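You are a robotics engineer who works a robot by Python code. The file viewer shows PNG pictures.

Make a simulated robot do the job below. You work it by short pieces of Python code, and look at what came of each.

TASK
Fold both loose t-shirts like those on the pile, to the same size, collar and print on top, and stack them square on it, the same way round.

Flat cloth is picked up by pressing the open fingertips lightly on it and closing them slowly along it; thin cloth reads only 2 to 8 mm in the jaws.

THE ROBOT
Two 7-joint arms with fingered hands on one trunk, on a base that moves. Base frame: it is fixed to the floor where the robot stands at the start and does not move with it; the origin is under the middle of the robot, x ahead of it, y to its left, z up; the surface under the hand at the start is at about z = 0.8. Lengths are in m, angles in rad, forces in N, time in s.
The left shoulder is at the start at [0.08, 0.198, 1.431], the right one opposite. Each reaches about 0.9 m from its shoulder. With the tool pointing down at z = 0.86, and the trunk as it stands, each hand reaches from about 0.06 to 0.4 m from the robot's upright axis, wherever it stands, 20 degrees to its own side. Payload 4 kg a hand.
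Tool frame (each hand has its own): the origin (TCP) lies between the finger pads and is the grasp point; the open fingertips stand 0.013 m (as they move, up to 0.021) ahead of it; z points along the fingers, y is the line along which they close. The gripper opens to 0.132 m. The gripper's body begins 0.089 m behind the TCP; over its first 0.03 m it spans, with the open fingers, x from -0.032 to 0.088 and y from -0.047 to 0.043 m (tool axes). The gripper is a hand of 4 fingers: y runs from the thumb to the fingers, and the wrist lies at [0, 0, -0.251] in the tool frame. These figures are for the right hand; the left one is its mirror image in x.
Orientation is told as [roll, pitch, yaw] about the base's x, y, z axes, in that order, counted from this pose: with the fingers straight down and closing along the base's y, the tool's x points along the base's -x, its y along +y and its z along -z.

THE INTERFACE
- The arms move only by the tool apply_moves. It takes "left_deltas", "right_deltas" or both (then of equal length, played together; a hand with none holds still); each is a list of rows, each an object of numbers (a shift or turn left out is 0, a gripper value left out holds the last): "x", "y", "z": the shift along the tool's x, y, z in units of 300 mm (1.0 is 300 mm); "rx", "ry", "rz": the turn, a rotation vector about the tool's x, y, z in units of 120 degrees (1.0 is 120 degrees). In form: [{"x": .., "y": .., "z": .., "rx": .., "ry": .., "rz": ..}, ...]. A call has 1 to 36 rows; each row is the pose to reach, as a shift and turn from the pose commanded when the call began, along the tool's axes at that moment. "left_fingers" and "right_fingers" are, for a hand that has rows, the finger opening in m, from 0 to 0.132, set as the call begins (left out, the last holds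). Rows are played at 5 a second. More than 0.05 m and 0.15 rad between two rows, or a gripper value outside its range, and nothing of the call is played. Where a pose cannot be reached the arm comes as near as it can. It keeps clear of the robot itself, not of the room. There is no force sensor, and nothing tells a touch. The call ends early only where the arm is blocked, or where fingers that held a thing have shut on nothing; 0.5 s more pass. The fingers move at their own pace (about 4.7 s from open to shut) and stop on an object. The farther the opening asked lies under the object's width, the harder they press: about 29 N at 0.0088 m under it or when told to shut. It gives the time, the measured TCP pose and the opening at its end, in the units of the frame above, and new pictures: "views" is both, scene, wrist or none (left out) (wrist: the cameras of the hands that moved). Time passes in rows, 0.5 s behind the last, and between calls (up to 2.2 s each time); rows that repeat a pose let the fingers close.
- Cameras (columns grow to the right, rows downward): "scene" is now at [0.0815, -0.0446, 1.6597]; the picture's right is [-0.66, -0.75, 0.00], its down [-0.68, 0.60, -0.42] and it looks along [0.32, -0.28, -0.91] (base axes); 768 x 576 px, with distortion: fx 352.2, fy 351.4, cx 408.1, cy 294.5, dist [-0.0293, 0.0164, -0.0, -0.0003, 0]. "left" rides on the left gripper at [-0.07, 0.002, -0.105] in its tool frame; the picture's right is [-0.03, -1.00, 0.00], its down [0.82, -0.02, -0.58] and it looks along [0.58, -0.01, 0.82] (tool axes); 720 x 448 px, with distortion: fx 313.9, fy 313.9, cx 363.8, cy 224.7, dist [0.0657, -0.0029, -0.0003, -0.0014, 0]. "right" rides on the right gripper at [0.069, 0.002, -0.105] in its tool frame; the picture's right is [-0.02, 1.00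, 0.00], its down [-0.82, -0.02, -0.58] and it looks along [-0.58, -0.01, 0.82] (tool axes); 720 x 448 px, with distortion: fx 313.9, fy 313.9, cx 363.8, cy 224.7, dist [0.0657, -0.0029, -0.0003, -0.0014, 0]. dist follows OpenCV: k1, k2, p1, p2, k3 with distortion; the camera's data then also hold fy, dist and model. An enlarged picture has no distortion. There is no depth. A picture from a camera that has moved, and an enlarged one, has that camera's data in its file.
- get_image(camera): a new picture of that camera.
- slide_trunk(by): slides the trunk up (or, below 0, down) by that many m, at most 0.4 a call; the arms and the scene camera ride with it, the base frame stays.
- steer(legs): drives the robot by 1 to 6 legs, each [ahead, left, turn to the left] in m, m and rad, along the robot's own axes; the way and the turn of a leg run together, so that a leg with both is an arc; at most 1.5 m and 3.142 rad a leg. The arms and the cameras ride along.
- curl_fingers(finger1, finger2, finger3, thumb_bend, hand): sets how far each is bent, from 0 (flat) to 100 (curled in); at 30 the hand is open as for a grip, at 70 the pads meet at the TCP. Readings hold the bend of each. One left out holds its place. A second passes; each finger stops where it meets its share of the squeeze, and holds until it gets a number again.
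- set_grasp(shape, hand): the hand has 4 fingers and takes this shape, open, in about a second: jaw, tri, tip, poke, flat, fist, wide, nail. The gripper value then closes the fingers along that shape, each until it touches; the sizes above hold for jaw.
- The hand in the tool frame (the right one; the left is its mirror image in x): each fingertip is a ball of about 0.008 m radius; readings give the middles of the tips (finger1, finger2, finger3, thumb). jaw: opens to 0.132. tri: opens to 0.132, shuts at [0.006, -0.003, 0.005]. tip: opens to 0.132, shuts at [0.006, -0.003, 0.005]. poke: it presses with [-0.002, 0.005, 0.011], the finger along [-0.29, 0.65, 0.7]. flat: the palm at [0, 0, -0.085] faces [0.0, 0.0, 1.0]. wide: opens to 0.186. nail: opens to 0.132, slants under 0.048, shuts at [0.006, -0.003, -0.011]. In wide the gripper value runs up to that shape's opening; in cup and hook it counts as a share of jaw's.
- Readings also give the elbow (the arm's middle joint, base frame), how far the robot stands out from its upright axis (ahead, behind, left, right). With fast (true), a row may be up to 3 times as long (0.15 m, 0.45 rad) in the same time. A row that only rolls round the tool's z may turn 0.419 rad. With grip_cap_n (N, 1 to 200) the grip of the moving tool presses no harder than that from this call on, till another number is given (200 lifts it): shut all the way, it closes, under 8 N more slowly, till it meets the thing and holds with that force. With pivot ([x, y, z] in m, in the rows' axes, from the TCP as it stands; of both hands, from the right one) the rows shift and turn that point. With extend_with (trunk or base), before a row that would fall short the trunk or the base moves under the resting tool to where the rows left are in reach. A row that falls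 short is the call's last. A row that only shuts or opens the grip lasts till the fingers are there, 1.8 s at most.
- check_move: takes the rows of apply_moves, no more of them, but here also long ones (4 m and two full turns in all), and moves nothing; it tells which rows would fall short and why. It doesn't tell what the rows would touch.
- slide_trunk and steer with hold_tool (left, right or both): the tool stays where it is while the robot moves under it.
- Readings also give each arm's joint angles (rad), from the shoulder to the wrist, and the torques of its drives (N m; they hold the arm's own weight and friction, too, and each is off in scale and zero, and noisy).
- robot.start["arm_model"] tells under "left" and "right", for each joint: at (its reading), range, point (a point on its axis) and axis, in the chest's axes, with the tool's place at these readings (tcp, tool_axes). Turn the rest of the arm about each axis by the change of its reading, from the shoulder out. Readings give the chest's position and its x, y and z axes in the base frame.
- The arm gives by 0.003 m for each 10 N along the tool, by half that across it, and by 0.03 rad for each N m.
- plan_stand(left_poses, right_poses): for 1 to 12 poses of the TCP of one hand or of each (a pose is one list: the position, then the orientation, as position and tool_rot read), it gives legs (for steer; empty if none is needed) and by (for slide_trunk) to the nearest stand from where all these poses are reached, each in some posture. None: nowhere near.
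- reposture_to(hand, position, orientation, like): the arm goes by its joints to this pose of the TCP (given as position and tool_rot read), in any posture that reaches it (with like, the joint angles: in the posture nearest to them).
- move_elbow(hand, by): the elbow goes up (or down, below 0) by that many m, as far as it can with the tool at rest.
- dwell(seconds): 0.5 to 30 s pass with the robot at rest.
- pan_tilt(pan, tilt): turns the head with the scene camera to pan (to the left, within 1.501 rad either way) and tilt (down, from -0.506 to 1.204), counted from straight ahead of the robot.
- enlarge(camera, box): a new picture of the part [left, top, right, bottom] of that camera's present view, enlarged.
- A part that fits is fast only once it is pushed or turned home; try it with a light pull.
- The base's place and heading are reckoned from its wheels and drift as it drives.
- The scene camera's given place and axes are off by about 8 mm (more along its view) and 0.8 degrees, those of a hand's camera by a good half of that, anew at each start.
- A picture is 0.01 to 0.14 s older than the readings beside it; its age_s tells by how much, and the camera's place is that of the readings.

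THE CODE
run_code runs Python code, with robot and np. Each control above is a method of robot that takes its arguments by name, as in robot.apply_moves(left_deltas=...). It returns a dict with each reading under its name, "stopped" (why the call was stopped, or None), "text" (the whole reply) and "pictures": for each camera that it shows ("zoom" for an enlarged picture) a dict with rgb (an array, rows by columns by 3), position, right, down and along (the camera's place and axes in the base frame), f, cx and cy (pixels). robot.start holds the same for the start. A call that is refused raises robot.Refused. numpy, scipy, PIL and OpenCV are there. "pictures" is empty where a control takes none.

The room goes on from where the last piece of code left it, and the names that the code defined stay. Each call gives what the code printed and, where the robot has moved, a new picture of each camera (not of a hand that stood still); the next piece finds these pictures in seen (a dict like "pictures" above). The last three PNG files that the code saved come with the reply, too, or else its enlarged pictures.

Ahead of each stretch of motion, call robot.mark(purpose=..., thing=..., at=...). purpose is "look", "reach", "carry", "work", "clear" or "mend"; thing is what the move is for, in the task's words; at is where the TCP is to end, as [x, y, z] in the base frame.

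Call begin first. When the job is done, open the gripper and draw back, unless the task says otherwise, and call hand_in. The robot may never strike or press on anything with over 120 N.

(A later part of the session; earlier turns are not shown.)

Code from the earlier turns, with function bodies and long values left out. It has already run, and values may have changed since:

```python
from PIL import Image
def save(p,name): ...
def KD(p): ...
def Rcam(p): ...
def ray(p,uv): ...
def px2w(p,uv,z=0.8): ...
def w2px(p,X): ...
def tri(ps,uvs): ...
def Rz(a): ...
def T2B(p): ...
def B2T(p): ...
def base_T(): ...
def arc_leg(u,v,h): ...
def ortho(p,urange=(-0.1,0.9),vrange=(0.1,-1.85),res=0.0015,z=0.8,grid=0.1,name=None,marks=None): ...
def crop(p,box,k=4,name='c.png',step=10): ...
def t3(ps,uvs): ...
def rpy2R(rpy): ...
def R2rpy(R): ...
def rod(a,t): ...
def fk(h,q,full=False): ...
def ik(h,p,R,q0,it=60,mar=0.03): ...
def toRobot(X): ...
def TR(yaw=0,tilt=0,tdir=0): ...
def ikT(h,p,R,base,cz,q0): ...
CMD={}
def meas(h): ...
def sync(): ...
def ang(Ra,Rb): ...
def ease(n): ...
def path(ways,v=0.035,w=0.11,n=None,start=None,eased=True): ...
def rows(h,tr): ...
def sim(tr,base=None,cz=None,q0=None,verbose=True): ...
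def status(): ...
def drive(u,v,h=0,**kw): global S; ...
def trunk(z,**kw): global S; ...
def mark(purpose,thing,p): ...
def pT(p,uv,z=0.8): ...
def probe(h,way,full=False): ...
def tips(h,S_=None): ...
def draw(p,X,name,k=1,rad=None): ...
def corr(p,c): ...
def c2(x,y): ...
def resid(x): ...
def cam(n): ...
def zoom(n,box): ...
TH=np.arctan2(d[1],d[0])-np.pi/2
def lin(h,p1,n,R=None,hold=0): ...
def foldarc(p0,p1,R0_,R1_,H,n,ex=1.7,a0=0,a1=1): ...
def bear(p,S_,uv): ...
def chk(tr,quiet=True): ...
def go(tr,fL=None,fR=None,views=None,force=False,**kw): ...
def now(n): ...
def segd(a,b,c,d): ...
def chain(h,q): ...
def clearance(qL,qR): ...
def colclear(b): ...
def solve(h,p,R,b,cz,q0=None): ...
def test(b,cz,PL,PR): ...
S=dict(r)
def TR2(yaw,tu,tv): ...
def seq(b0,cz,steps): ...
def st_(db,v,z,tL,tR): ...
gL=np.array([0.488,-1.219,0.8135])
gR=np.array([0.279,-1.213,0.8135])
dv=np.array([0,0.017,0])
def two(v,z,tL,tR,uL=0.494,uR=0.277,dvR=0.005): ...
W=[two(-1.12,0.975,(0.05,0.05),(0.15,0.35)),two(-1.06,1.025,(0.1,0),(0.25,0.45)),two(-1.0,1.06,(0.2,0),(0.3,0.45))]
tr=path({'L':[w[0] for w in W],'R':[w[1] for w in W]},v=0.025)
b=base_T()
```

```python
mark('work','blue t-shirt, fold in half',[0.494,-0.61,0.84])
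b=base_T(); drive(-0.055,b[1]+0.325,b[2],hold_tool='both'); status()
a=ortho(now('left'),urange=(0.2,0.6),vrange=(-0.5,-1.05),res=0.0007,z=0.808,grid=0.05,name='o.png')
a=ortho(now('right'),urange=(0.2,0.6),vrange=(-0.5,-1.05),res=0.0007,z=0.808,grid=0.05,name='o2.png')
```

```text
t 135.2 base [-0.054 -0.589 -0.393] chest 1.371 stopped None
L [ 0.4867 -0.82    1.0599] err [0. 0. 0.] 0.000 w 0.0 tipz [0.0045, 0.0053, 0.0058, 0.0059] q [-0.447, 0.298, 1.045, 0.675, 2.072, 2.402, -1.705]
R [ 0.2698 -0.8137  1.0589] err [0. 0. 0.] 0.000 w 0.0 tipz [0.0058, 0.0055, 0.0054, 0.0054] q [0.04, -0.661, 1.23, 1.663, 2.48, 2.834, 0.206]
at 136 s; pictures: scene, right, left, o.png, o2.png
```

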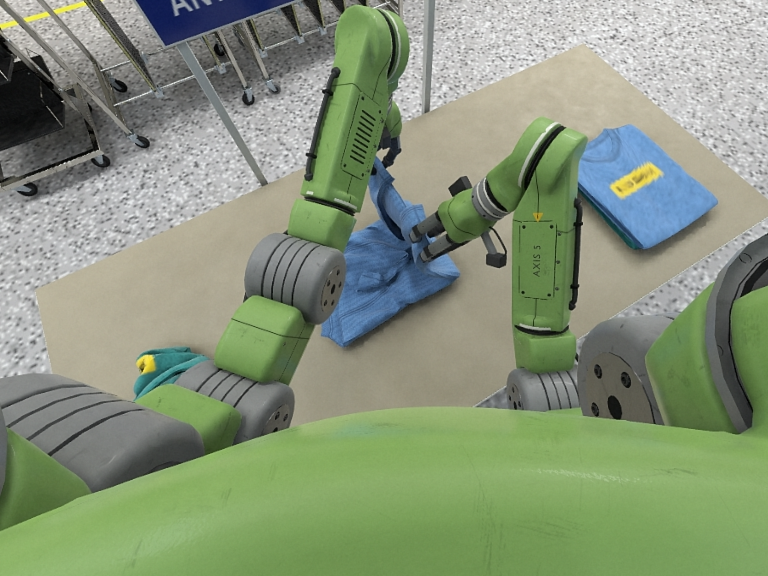

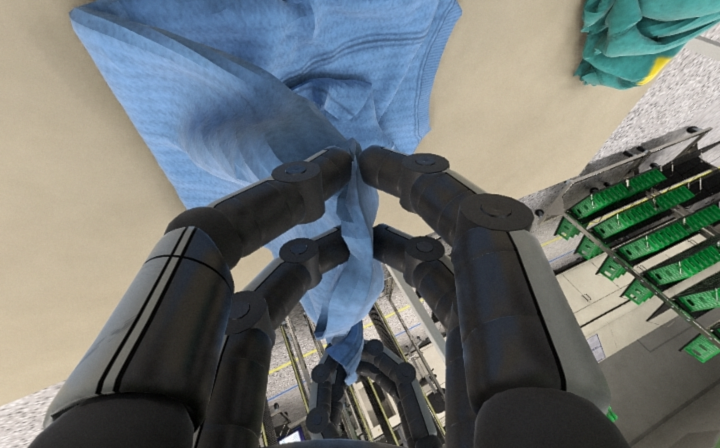

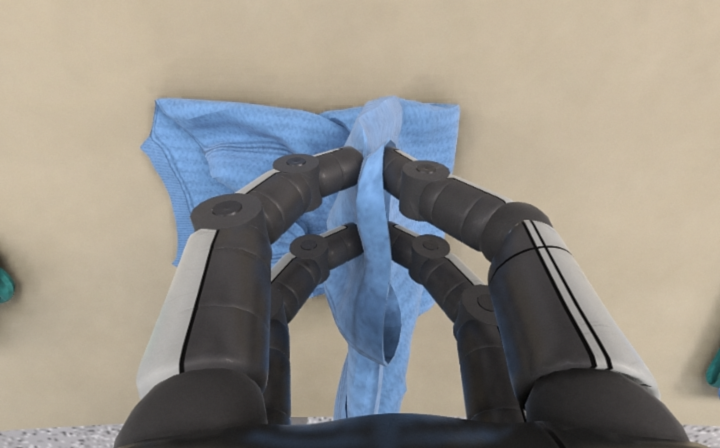

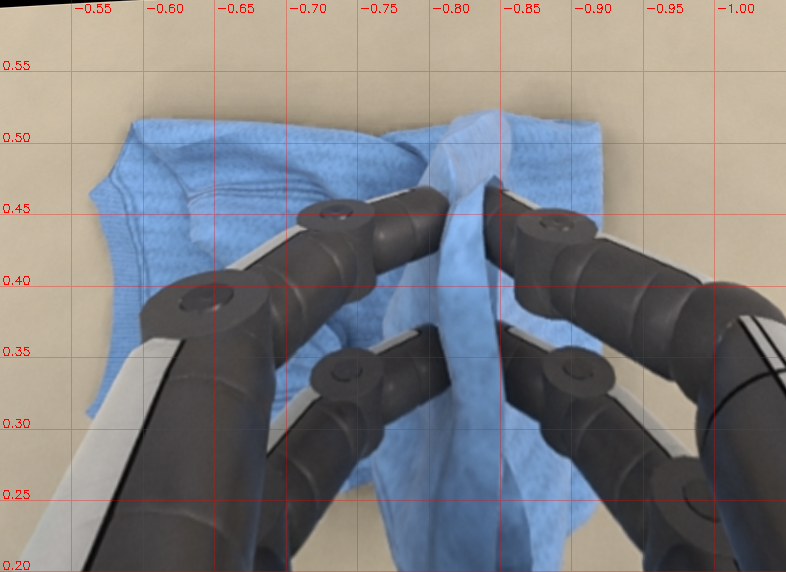

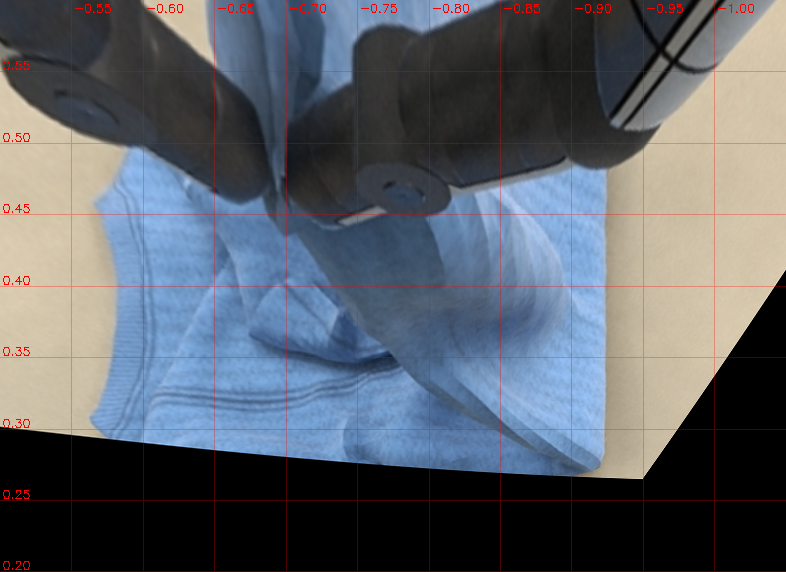

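```python
W=[two(-0.76,1.025,(0.15,-0.08),(0.25,0.45)),two(-0.70,0.975,(0.05,-0.15),(0.2,0.45)),two(-0.645,0.905,(0,-0.2),(0.15,0.45)),two(-0.612,0.845,(0,-0.2),(0.12,0.45))]
seq(base_T(),1.371,[(0,)+w for w in W])
tr=path({'L':[w[0] for w in W],'R':[w[1] for w in W]},v=0.022)
chk(tr,False)
```

```text
db 0.00 v -0.760 z 1.02 err [0. 0.] clear 0.095 [-0.3  0.1  0.9  1.   2.2  2.4 -1.8] [-0.2 -0.4  0.8  1.9  2.4  2.8  0.4]
db 0.00 v -0.700 z 0.97 err [0. 0.] clear 0.098 [-0.1  0.   0.9  1.1  2.3  2.4 -1.9] [-0.4 -0.2  0.4  2.1  2.6  2.5  0.8]
db 0.00 v -0.645 z 0.91 err [0. 0.] clear 0.097 [ 0.  -0.1  0.8  1.1  2.5  2.2 -1.9] [-0.6 -0.2  0.2  2.   2.8  2.2  1.1]
db 0.00 v -0.612 z 0.84 err [0.   0.02] clear 0.082 [ 0.1 -0.1  0.6  1.1  2.7  2.  -1.9] [-0.7  0.1 -0.4  2.1  2.8  2.   1.3]
right hand would fall short: row 12, 13, 14 (row 12: joint 5 at its end (1 is at the shoulder); short by 0.004 m and 0.0 rad; another posture of the arm reaches the last pose; with extend_with the robot looks for a place from which the rows are in reach)
at 136 s; pictures: scene
```

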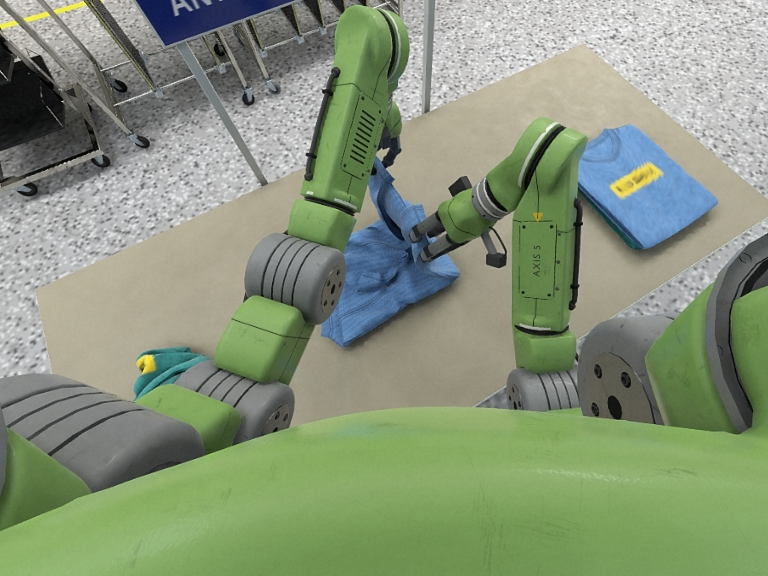

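```python
W=[two(-0.76,1.025,(0.15,-0.08),(0.22,0.40)),two(-0.70,0.975,(0.05,-0.15),(0.15,0.35)),two(-0.645,0.905,(0,-0.2),(0.08,0.3)),two(-0.612,0.843,(0,-0.2),(0.03,0.27))]
seq(base_T(),1.371,[(0,)+w for w in W])
tr=path({'L':[w[0] for w in W],'R':[w[1] for w in W]},v=0.022)
r=go(tr); status()
a=ortho(now('scene'),urange=(0.15,0.65),vrange=(-0.45,-1.05),res=0.0007,z=0.815,grid=0.05,name='o.png')
```

```text
db 0.00 v -0.760 z 1.02 err [0. 0.] clear 0.089 [-0.3  0.1  0.9  1.   2.2  2.4 -1.8] [-0.2 -0.5  0.9  1.8  2.4  2.8  0.4]
db 0.00 v -0.700 z 0.97 err [0. 0.] clear 0.085 [-0.1  0.   0.9  1.1  2.3  2.4 -1.9] [-0.5 -0.3  0.6  1.9  2.4  2.6  0.7]
db 0.00 v -0.645 z 0.91 err [0. 0.] clear 0.072 [ 0.  -0.1  0.8  1.1  2.5  2.2 -1.9] [-0.7 -0.1  0.3  1.9  2.6  2.3  1.1]
db 0.00 v -0.612 z 0.84 err [0. 0.] clear 0.059 [ 0.1 -0.1  0.6  1.1  2.7  2.  -1.9] [-0.8 -0.   0.2  1.7  2.7  2.1  1.3]
t 138.9 base [-0.054 -0.589 -0.393] chest 1.3717 stopped None
L [ 0.4938 -0.6113  0.843 ] err [-0.2  0.7  0. ] 0.003 w 0.0 tipz [0.0048, 0.004, 0.0058, 0.0059] q [0.093, -0.138, 0.813, 0.991, 2.693, 1.96, -1.894]
R [ 0.277  -0.6062  0.8429] err [ 0.   0.8 -0.1] 0.002 w 0.0 tipz [0.0058, 0.0055, 0.0054, 0.0054] q [-0.768, -0.223, 0.506, 1.497, 2.709, 2.025, 1.306]
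at 139 s; pictures: scene, right, left, o.png
```

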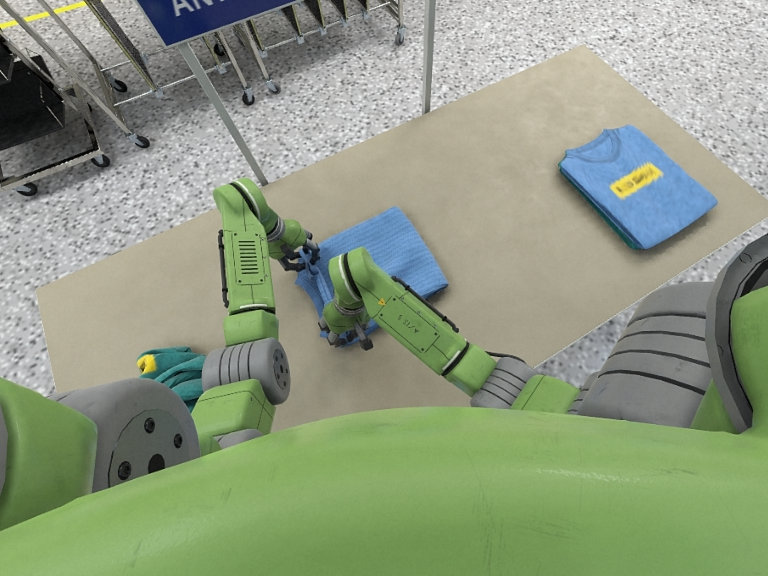

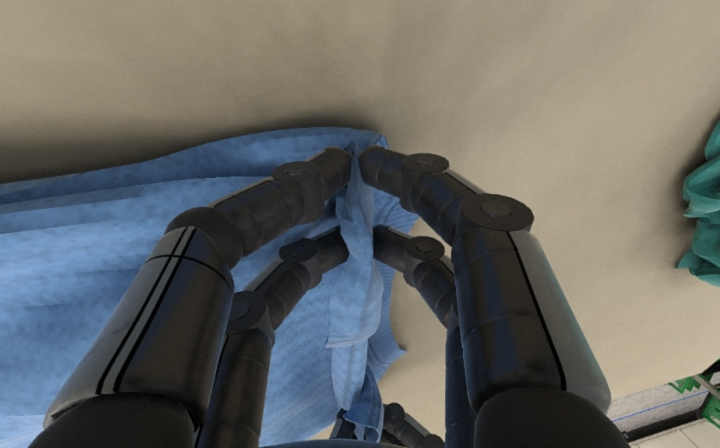

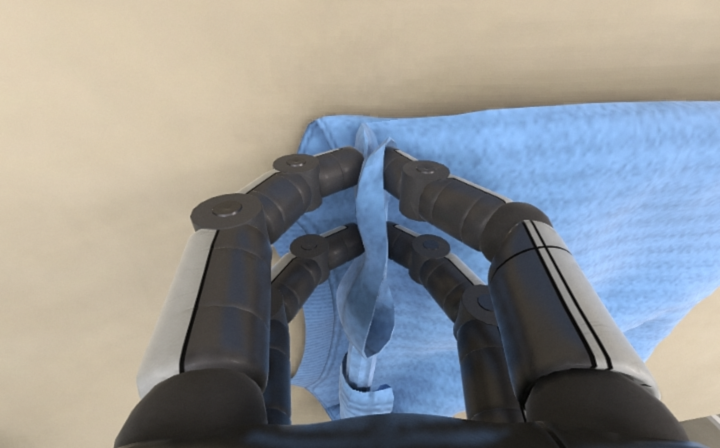

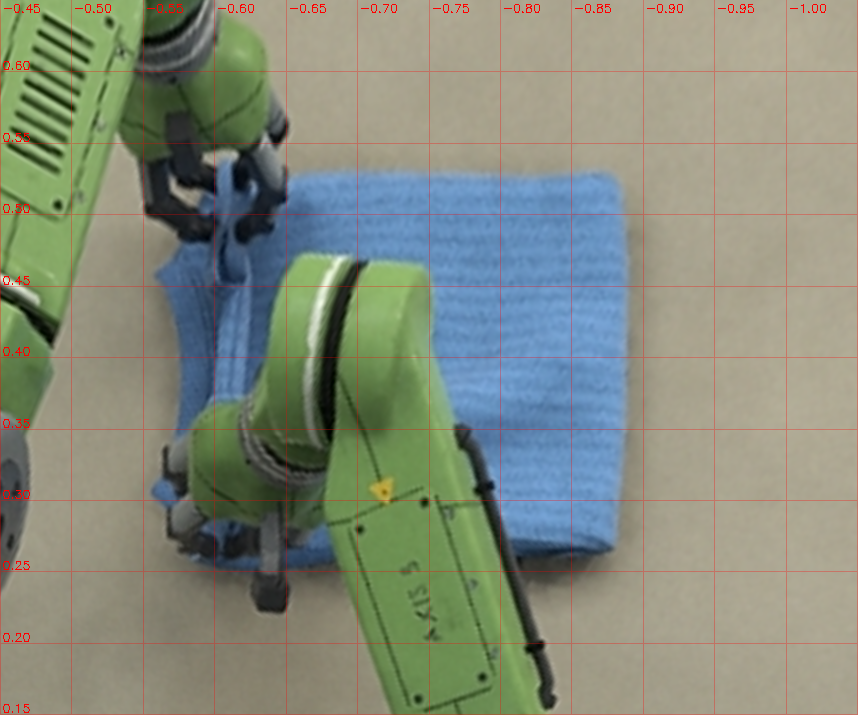

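```python
mark('clear','blue t-shirt',[0.5,-0.75,0.92])
dv=np.array([0,0.015,0.001])
tr={'L':lin('L',CMD['L'][0]+dv,6),'R':lin('R',CMD['R'][0]+dv+[0,0,0.003],6)}
t2=path({'L':[(tr['L'][-1][0]+[0,0.006,0.045],CMD['L'][1]),([0.497,-0.66,0.93],TR2(0,0,-0.05)),([0.497,-0.745,0.92],TR2(0,0,0.1))],
         'R':[(tr['R'][-1][0]+[0,0.004,0.045],CMD['R'][1]),([0.283,-0.66,0.93],TR2(0,0,0.22)),([0.287,-0.745,0.92],TR2(0,0,0.15))]},start={h:tr[h][-1] for h in 'LR'},v=0.025)
r=go({h:tr[h]+t2[h] for h in 'LR'},fL=0.045,fR=0.045)
mark('reach','blue t-shirt, folded end',[0.497,-0.85,0.92])
b=base_T(); drive(-0.055,b[1]-0.10,b[2]); status()
a=ortho(now('scene'),urange=(0.15,0.65),vrange=(-0.45,-1.05),res=0.0007,z=0.815,grid=0.05,name='o.png')
Ln=now('left');Rn=now('right')
a=ortho(Ln,urange=(0.2,0.6),vrange=(-0.7,-1.0),res=0.0006,z=0.812,grid=0.05,marks=B2T(tips('L')));b=ortho(Rn,urange=(0.2,0.6),vrange=(-0.7,-1.0),res=0.0006,z=0.812,grid=0.05,marks=B2T(tips('R')))
Image.fromarray(np.hstack([a,b])).save('o2.png')
```

```text
t 145.9 base [-0.061 -0.691 -0.398] chest 1.3717 stopped None
L [ 0.4945 -0.8479  0.9196] err [0. 0. 0.] 0.000 w 0.0452 tipz [0.0048, 0.0055, 0.0046, 0.0051] q [-0.297, 0.297, 0.766, 0.66, 2.265, 2.234, -1.689]
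R [ 0.2856 -0.8474  0.9193] err [0. 0. 0.] 0.000 w 0.0468 tipz [0.0046, 0.0049, 0.0048, 0.0048] q [-0.454, -0.384, 0.881, 1.466, 2.283, 2.545, 0.672]
at 146 s; pictures: scene, right, left, o.png, o2.png
```

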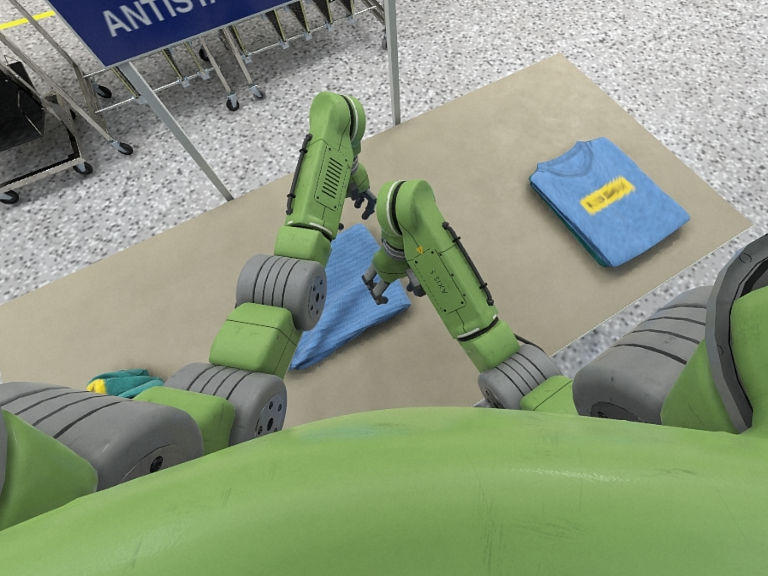

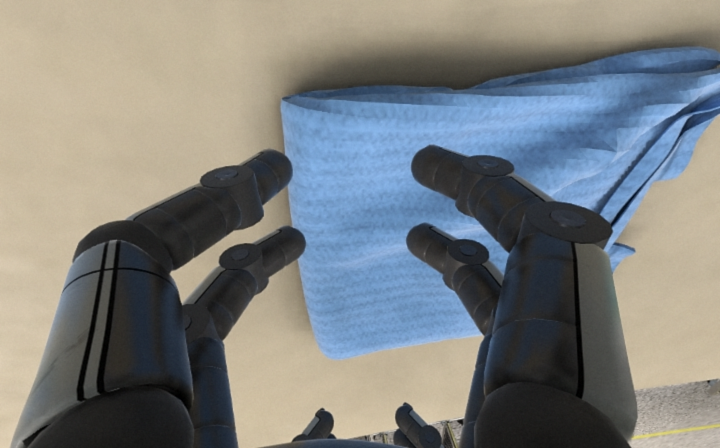

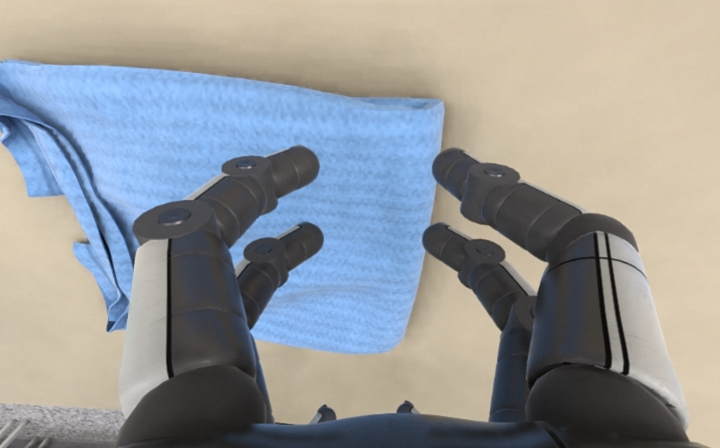

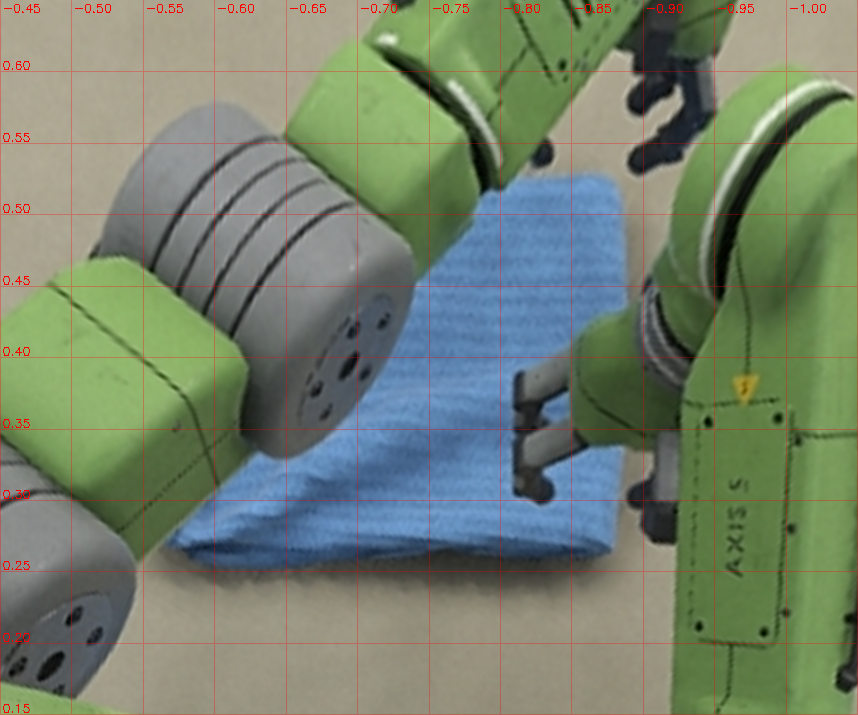

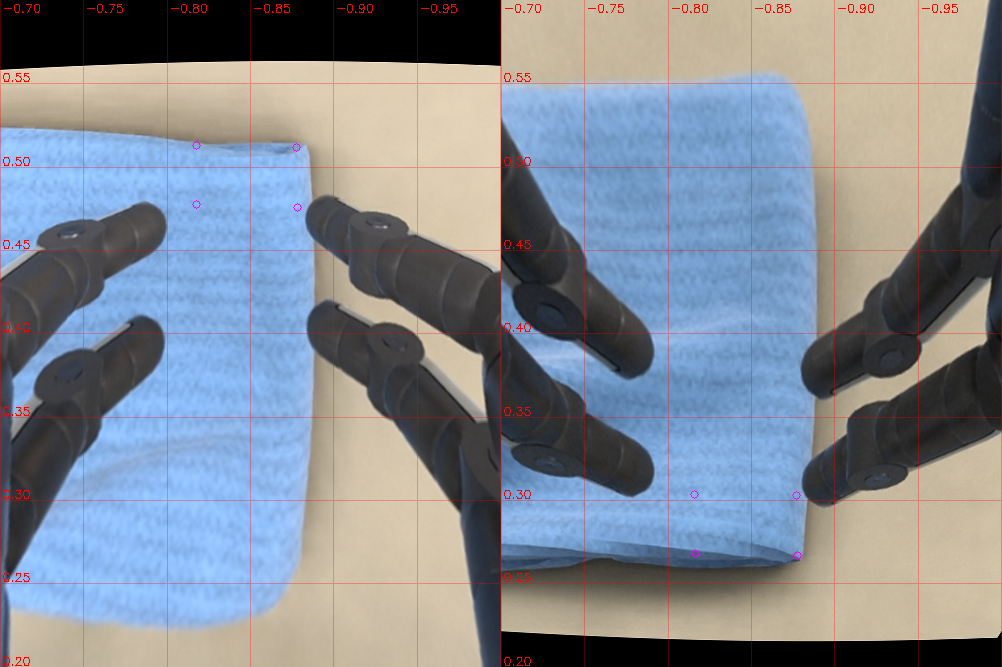

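```python
gL=np.array([0.487,-0.867,0.8185]);gR=np.array([0.292,-0.864,0.8185])
tr=path({'L':[(gL+[0,0,0.035],TR2(0,0,0.15)),(gL,TR2(0,0,0.15))],'R':[(gR+[0,0,0.035],TR2(0,0,0.15)),(gR,TR2(0,0,0.15))]},v=0.018)
r=go(tr,views='wrist'); status()
Image.fromarray(np.vstack([r['pictures']['left']['rgb'],r['pictures']['right']['rgb']])).save('a.png')
mark('carry','blue t-shirt, onto the pile',[0.487,-0.85,0.9])
dv=np.array([0,0.016,-0.002])
r=go({'L':lin('L',gL+dv,8,hold=1),'R':lin('R',gR+dv,8,hold=1)},fL=0,fR=0); status(); print(S['left_fingertips'],S['right_fingertips'])
tr=path({'L':[([0.489,-0.846,0.86],TR2(0,0,0.12)),([0.491,-0.835,0.93],TR2(0,0,0.08))],'R':[([0.291,-0.843,0.86],TR2(0,0.02,0.2)),([0.289,-0.832,0.93],TR2(0,0.05,0.3))]},v=0.02)
r=go(tr); status()
```

```text
t 147.6 base [-0.061 -0.691 -0.398] chest 1.3718 stopped None
L [ 0.4871 -0.8648  0.8202] err [0.1 2.2 1.7] 0.005 w 0.0454 tipz [0.0055, 0.0055, 0.0046, 0.0051] q [-0.351, 0.543, 0.344, 0.539, 2.449, 1.847, -1.395]
R [ 0.2922 -0.8617  0.8194] err [0.2 2.3 0.9] 0.002 w 0.0468 tipz [0.0046, 0.0049, 0.0048, 0.0048] q [-0.405, -0.25, 0.557, 1.408, 2.564, 2.119, 0.873]
t 150.1 base [-0.061 -0.691 -0.398] chest 1.3717 stopped None
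L [ 0.4872 -0.8495  0.8201] err [0.2 1.5 3.6] 0.006 w 0.0012 tipz [0.0052, 0.0052, 0.0047, 0.0049] q [-0.328, 0.473, 0.396, 0.581, 2.431, 1.878, -1.435]
R [ 0.2924 -0.8456  0.8193] err [0.4 2.4 2.8] 0.006 w 0.008 tipz [0.0036, 0.0047, 0.0044, 0.0037] q [-0.45, -0.243, 0.548, 1.412, 2.571, 2.105, 0.925]
[[-0.0176, 0.017, 0.0052], [0.0179, 0.0171, 0.0052], [0.0177, -0.0042, 0.0047], [-0.0177, -0.0045, 0.0049]] [[0.0185, 0.0097, 0.0036], [-0.0181, 0.0095, 0.0047], [-0.0185, -0.0099, 0.0044], [0.0186, -0.0083, 0.0037]]
t 152.1 base [-0.061 -0.691 -0.398] chest 1.3717 stopped None
L [ 0.49   -0.832   0.9303] err [-1.   3.   0.3] 0.006 w 0.0016 tipz [0.0052, 0.0043, 0.0037, 0.0044] q [-0.272, 0.218, 0.834, 0.723, 2.243, 2.299, -1.756]
R [ 0.2891 -0.8294  0.9309] err [0.1 2.6 0.9] 0.004 w 0.0076 tipz [0.0038, 0.0047, 0.0032, 0.0041] q [-0.394, -0.37, 0.805, 1.566, 2.475, 2.496, 0.709]
at 152 s; pictures: scene, right, left, a.png
```

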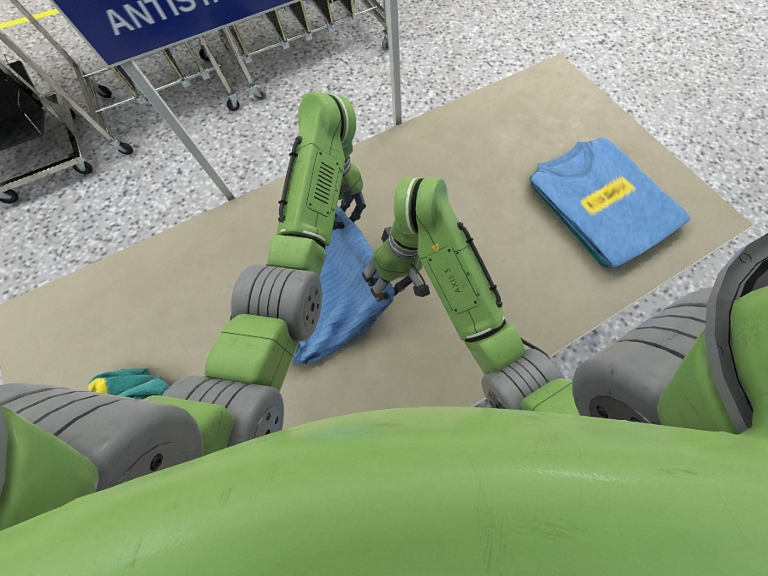

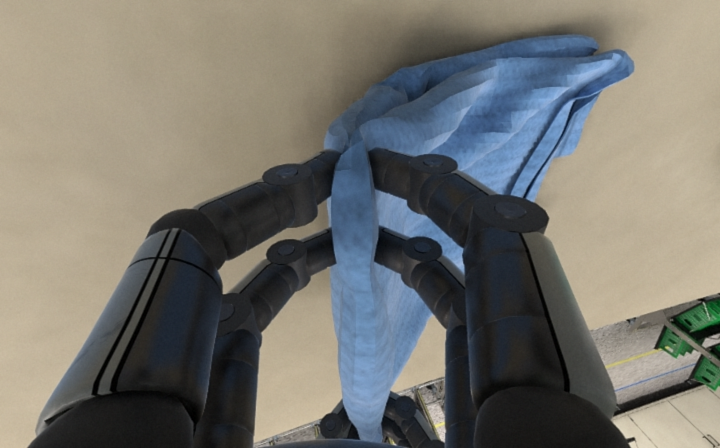

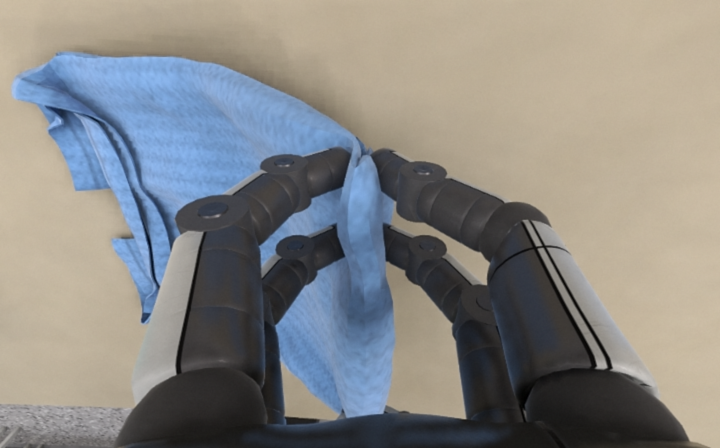

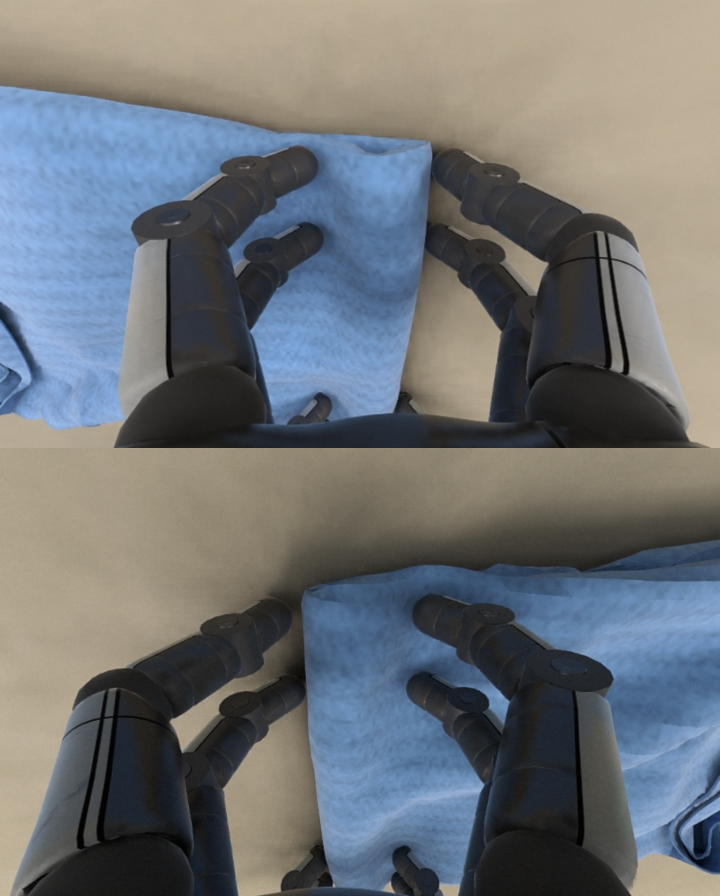

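```python
trunk(1.428); status()
def pair(cu,cv,z,phi,hs,tL,tR):
    """t=(lean toward the print side, lean along the pair's axis)"""
    a=np.array([np.cos(phi),np.sin(phi),0]); n=np.array([np.sin(phi),-np.cos(phi),0]); c=np.array([cu,cv,z]); o=[]
    for s,t in ((1,tL),(-1,tR)):
        d=t[0]*n+t[1]*a; o.append((c+s*hs*a,TR2(phi,d[0],d[1])))
    return tuple(o)
hs=0.1
W=[pair(0.395,-0.815,1.06,0.1,hs,(0,0.05),(-0.25,0.15)),pair(0.42,-0.82,1.13,0.35,hs,(0.15,0.1),(-0.05,0.3)),pair(0.455,-0.85,1.18,0.7,hs,(0.35,0.05),(0.3,0.25)),pair(0.48,-0.91,1.22,1.173,hs,(0.6,0),(0.6,0))]
seq(base_T(),1.428,[(0,)+w for w in W])
tr=path({'L':[w[0] for w in W],'R':[w[1] for w in W]},v=0.02,w=0.07); print(len(tr['L']))
chk(tr,False)
```

```text
t 153.7 base [-0.061 -0.691 -0.398] chest 1.4286 stopped None
L [ 0.4912 -0.832   0.9859] err [0. 0. 0.] 0.000 w 0.0016 tipz [0.0052, 0.0043, 0.0037, 0.0044] q [-0.274, 0.222, 0.829, 0.721, 2.239, 2.293, -1.752]
R [ 0.2903 -0.8296  0.9859] err [0. 0. 0.] 0.000 w 0.0076 tipz [0.0038, 0.0047, 0.0032, 0.0041] q [-0.394, -0.375, 0.813, 1.55, 2.485, 2.482, 0.717]
db 0.00 v -0.805 z 1.06 err [0. 0.] clear 0.064 [-0.2  0.1  1.   0.9  2.1  2.6 -1.9] [-0.4 -0.3  0.9  1.6  2.2  2.8  0.4]
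db 0.00 v -0.786 z 1.13 err [0. 0.] clear 0.090 [-0.1  0.   1.1  1.   2.   2.7 -1.8] [-0.4 -0.4  1.3  1.5  2.1  2.8  0.1]
db 0.00 v -0.786 z 1.18 err [0. 0.] clear 0.104 [-0.1  0.1  1.1  1.2  2.1  2.7 -1.5] [-0.4 -0.3  1.4  1.3  2.   2.6 -0.2]
db 0.00 v -0.818 z 1.22 err [0. 0.] clear 0.090 [-0.2  0.1  0.9  1.6  2.   2.6 -0.9] [-0.3 -0.2  1.3  1.2  2.2  2.3 -0.6]
24
every row is in reach
at 154 s; pictures: scene, right, left
```

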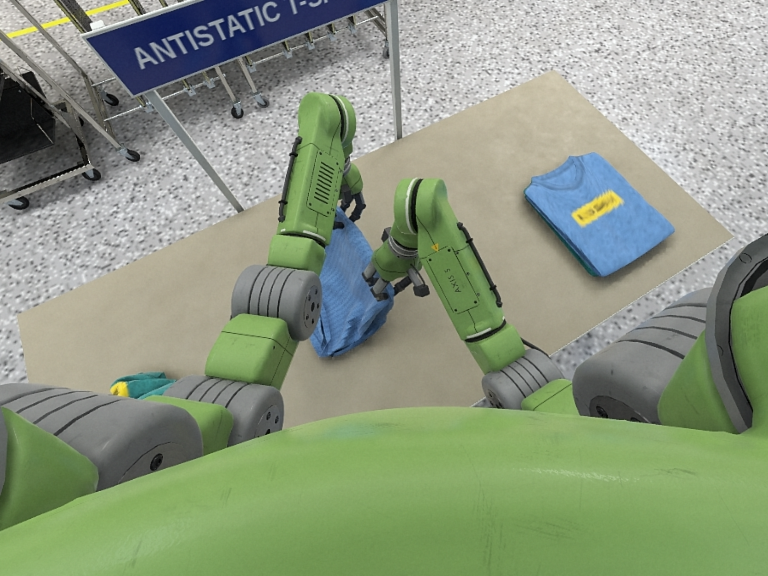

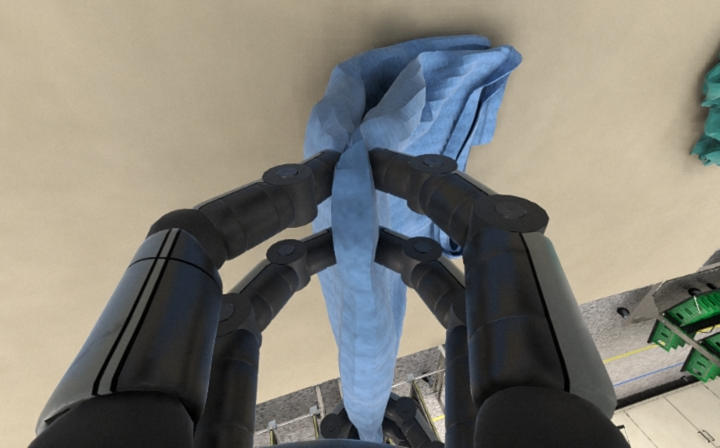

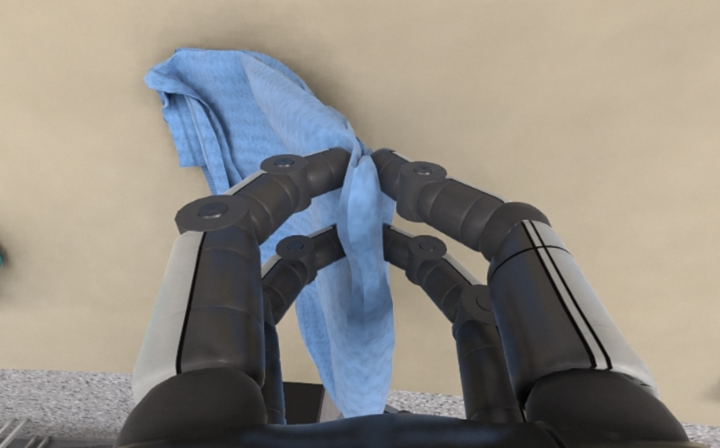

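```python
mark('carry','blue t-shirt, onto the pile',[0.52,-0.82,1.22])
r=go(tr); status()
```

```text
t 159.4 base [-0.061 -0.691 -0.398] chest 1.4286 stopped None
L [ 0.5178 -0.8183  1.2209] err [-1.  -0.5  0.9] 0.005 w 0.0016 tipz [0.0038, 0.0044, 0.0037, 0.0054] q [-0.26, -0.019, 1.042, 1.487, 2.028, 2.471, -0.801]
R [ 0.4398 -1.0021  1.2202] err [-1.4  0.1  0.2] 0.008 w 0.0076 tipz [0.0043, 0.0038, 0.004, 0.0038] q [-0.276, -0.251, 1.456, 1.15, 2.201, 2.208, -0.574]
at 160 s; pictures: scene, right, left
```

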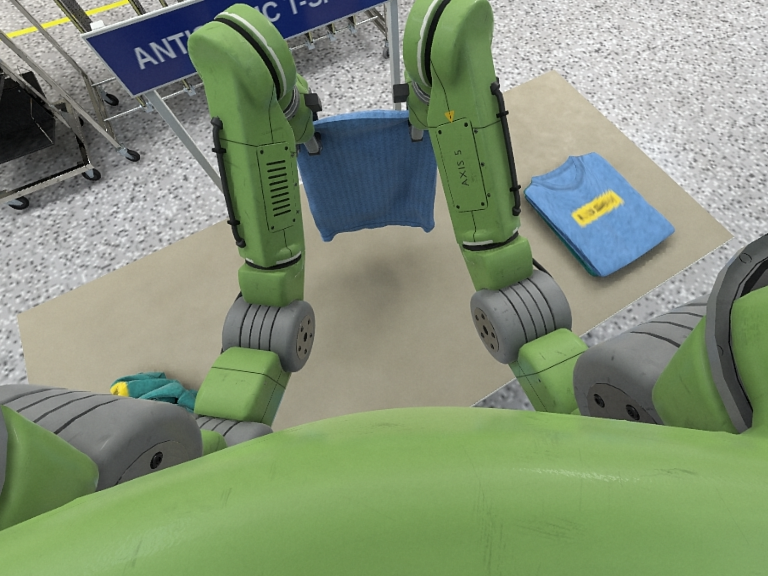

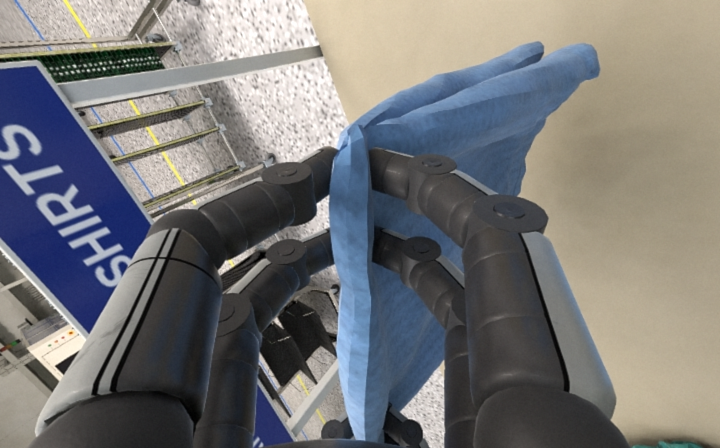

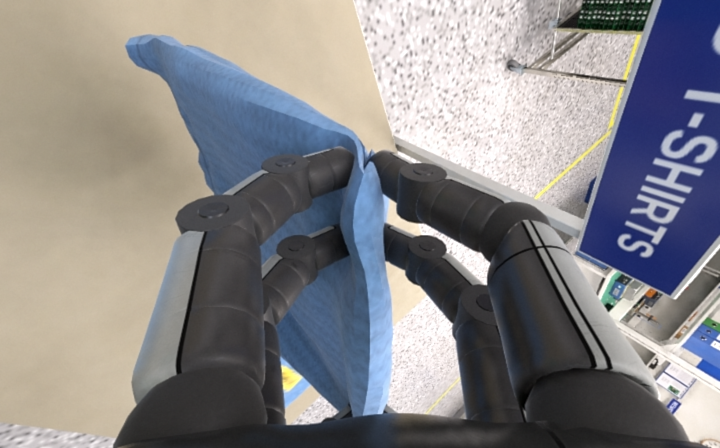

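```python
Pn=now('scene');Ln=now('left');Rn=now('right')
lo1=t3([Pn,Ln],[[327,240],[130,50]]);lo2=t3([Pn,Rn],[[429,232],[597,70]]);print(lo1,lo2)
mark('carry','blue t-shirt, onto the pile',[0.33,-1.386,1.22])
if min(lo1[0][2],lo2[0][2])>0.875:
    drive(-0.27,-1.486,0.01); status()
    r=robot.pan_tilt(pan=0,tilt=1.1); S=dict(r)
```

```text
(array([ 0.4823, -0.775 ,  0.9356]), [[-0.4, 0.2], [1.2, 1.2]]) (array([ 0.3812, -0.9918,  0.9356]), [[-0.9, -0.4], [2.6, -2.6]])
t 166.4 base [-0.273 -1.476 -0.011] chest 1.4286 stopped None
L [ 0.3099 -1.3817  1.2202] err [0. 0. 0.] 0.000 w 0.0016 tipz [0.0038, 0.0044, 0.0037, 0.0054] q [-0.258, -0.019, 1.038, 1.487, 2.032, 2.468, -0.801]
R [ 0.3056 -1.5818  1.2206] err [0. 0. 0.] 0.000 w 0.0076 tipz [0.0043, 0.0038, 0.0033, 0.0038] q [-0.276, -0.253, 1.456, 1.152, 2.201, 2.204, -0.576]
at 168 s; pictures: scene, right, left
```

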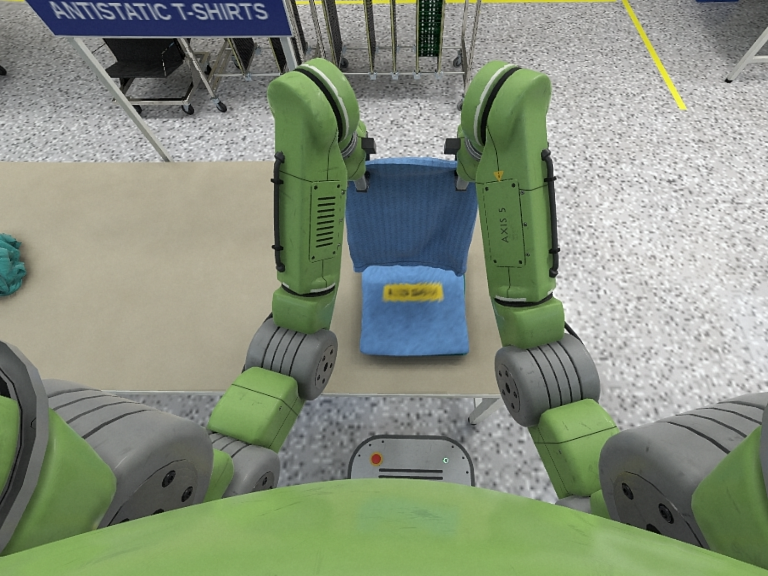

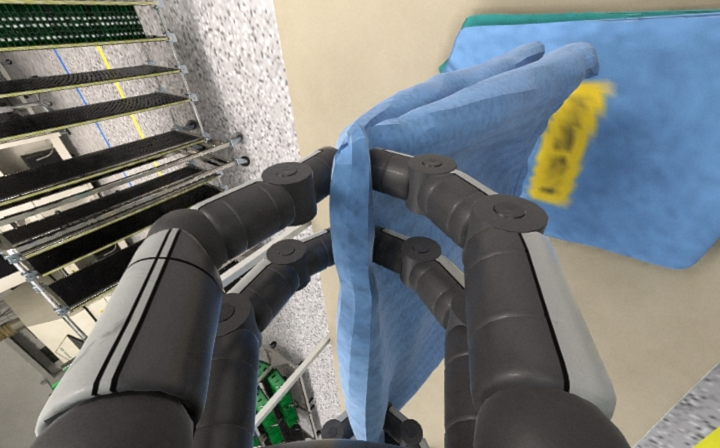

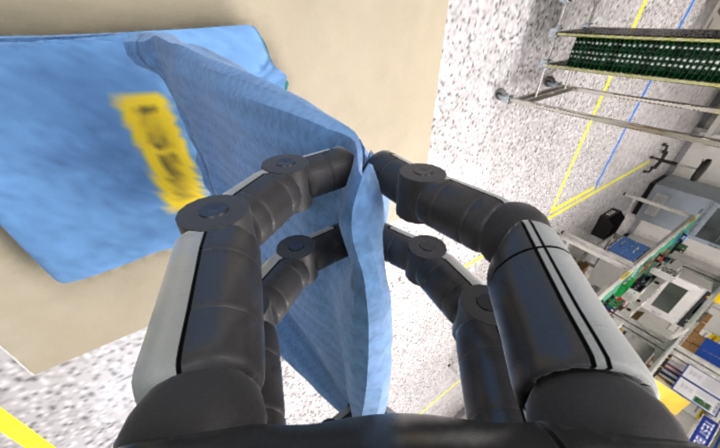

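```python
Pn=now('scene');Ln=now('left');Rn=now('right')
def hitplane(p,uv,ax,val):
    o=B2T(p['position']); d=ray(p,uv)@Rz(TH); return o+d*((val-o[ax])/d[:,ax])[:,None]
print('hem',t3([Pn,Ln],[[356,272],[128,48]]),t3([Pn,Rn],[[463,275],[597,70]]))
print('shoulder R',hitplane(Rn,[[541,45],[597,60]],1,-1.605))
print('pile near corners',t3([Pn,Rn],[[361,353],[685,267]]),t3([Pn,Ln],[[467,352],[60,282]]))
a=ortho(Pn,urange=(0.0,0.5),vrange=(-1.25,-1.75),res=0.001,z=0.835,grid=0.05)
b=ortho(Ln,urange=(0.0,0.5),vrange=(-1.25,-1.75),res=0.001,z=0.835,grid=0.05)
c=ortho(Rn,urange=(0.0,0.5),vrange=(-1.25,-1.75),res=0.001,z=0.835,grid=0.05)
Image.fromarray(np.hstack([a,b,c])).save('o.png')
save(zoom('right',[420,0,660,150]),'z1.png');save(zoom('left',[90,0,330,150]),'z2.png')
```

```text
hem (array([ 0.2577, -1.3525,  0.9391]), [[0.9, -0.5], [-2.9, -3.0]]) (array([ 0.2455, -1.5998,  0.949 ]), [[-1.6, -1.0], [5.3, -5.2]])
shoulder R [[ 0.3083 -1.605   0.8641]
 [ 0.2498 -1.605   0.9614]]
pile near corners (array([ 0.0911, -1.3588,  0.8282]), [[-0.2, -0.2], [0.6, -0.3]]) (array([ 0.0927, -1.6198,  0.837 ]), [[0.6, -0.5], [-1.7, -0.7]])
at 173 s; pictures: o.png, z1.png, z2.png
```

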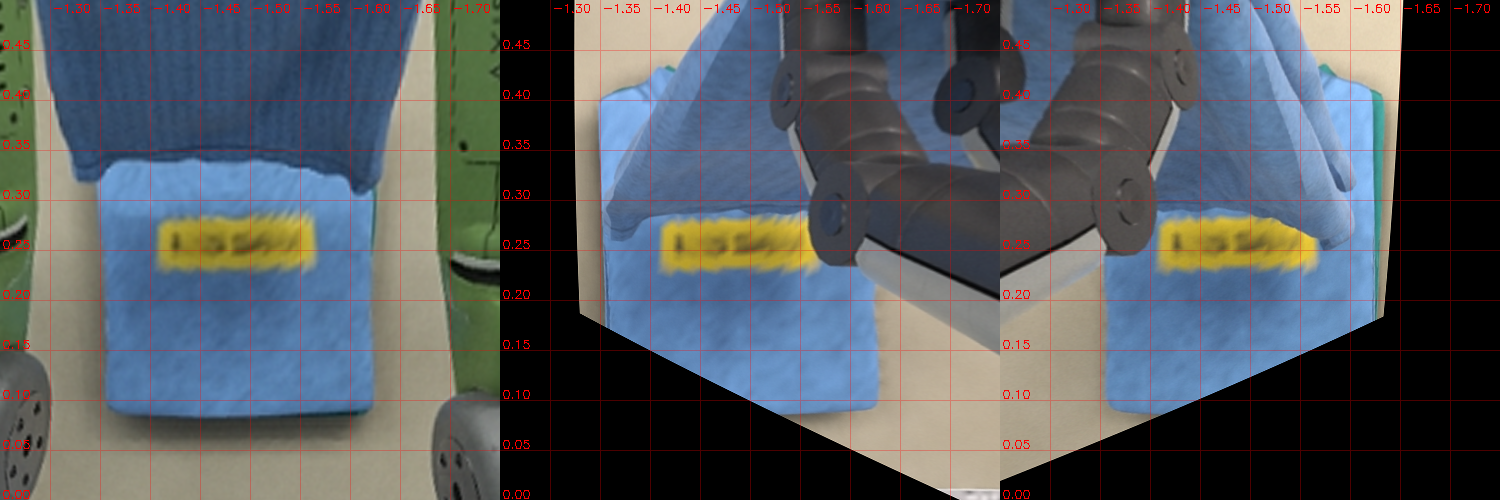

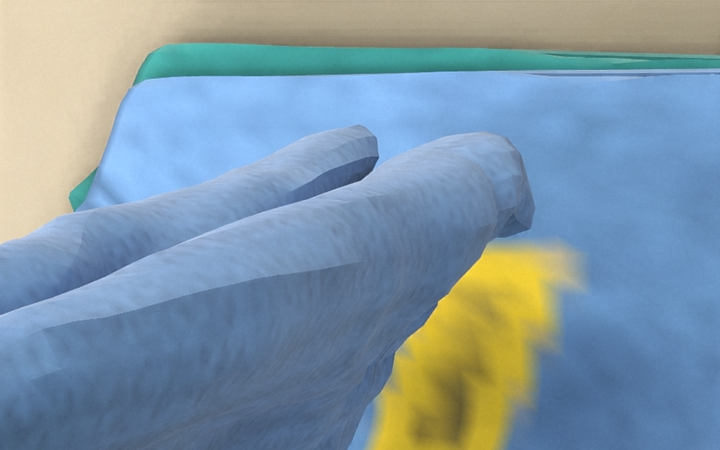

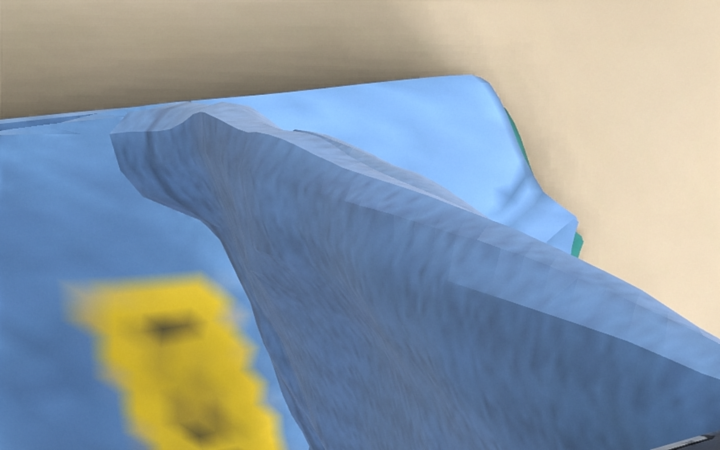

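```python
ph=np.pi/2+0.015; cv_=-1.4865
def pp(u,z,t,hs=0.1): return pair(u,cv_-(u-0.1)*(-0.015),z,ph,hs,(t,0),(t,0))
W1=[pp(0.42,1.215,0.6),pp(0.475,1.185,0.6)]
W2=[pp(0.462,1.15,0.6),pp(0.435,1.122,0.6),pp(0.36,1.08,0.6),pp(0.27,1.015,0.62),pp(0.185,0.94,0.66),pp(0.128,0.882,0.7)]
t1=path({'L':[w[0] for w in W1],'R':[w[1] for w in W1]},v=0.018)
t2=path({'L':[w[0] for w in W2],'R':[w[1] for w in W2]},v=0.018,start={h:t1[h][-1] for h in 'LR'})
print(len(t1['L']),len(t2['L']),chk({h:t1[h]+t2[h] for h in 'LR'}))
mark('carry','blue t-shirt, onto the pile',[0.11,-1.386,0.87])
r=go(t1); status()
```

```text
10 26 True
t 178.1 base [-0.273 -1.477 -0.011] chest 1.4286 stopped None
L [ 0.4738 -1.3825  1.185 ] err [ 0.3 -1.6  0. ] 0.003 w 0.0016 tipz [0.005, 0.0044, 0.0037, 0.0048] q [-0.182, 0.572, 0.546, 1.073, 2.389, 1.948, -0.466]
R [ 0.4774 -1.5822  1.1843] err [ 0.9 -1.3 -0.7] 0.005 w 0.0076 tipz [0.0043, 0.0038, 0.0033, 0.0038] q [-0.187, 0.476, 0.885, 0.709, 2.505, 1.773, -0.407]
at 178 s; pictures: scene, right, left
```

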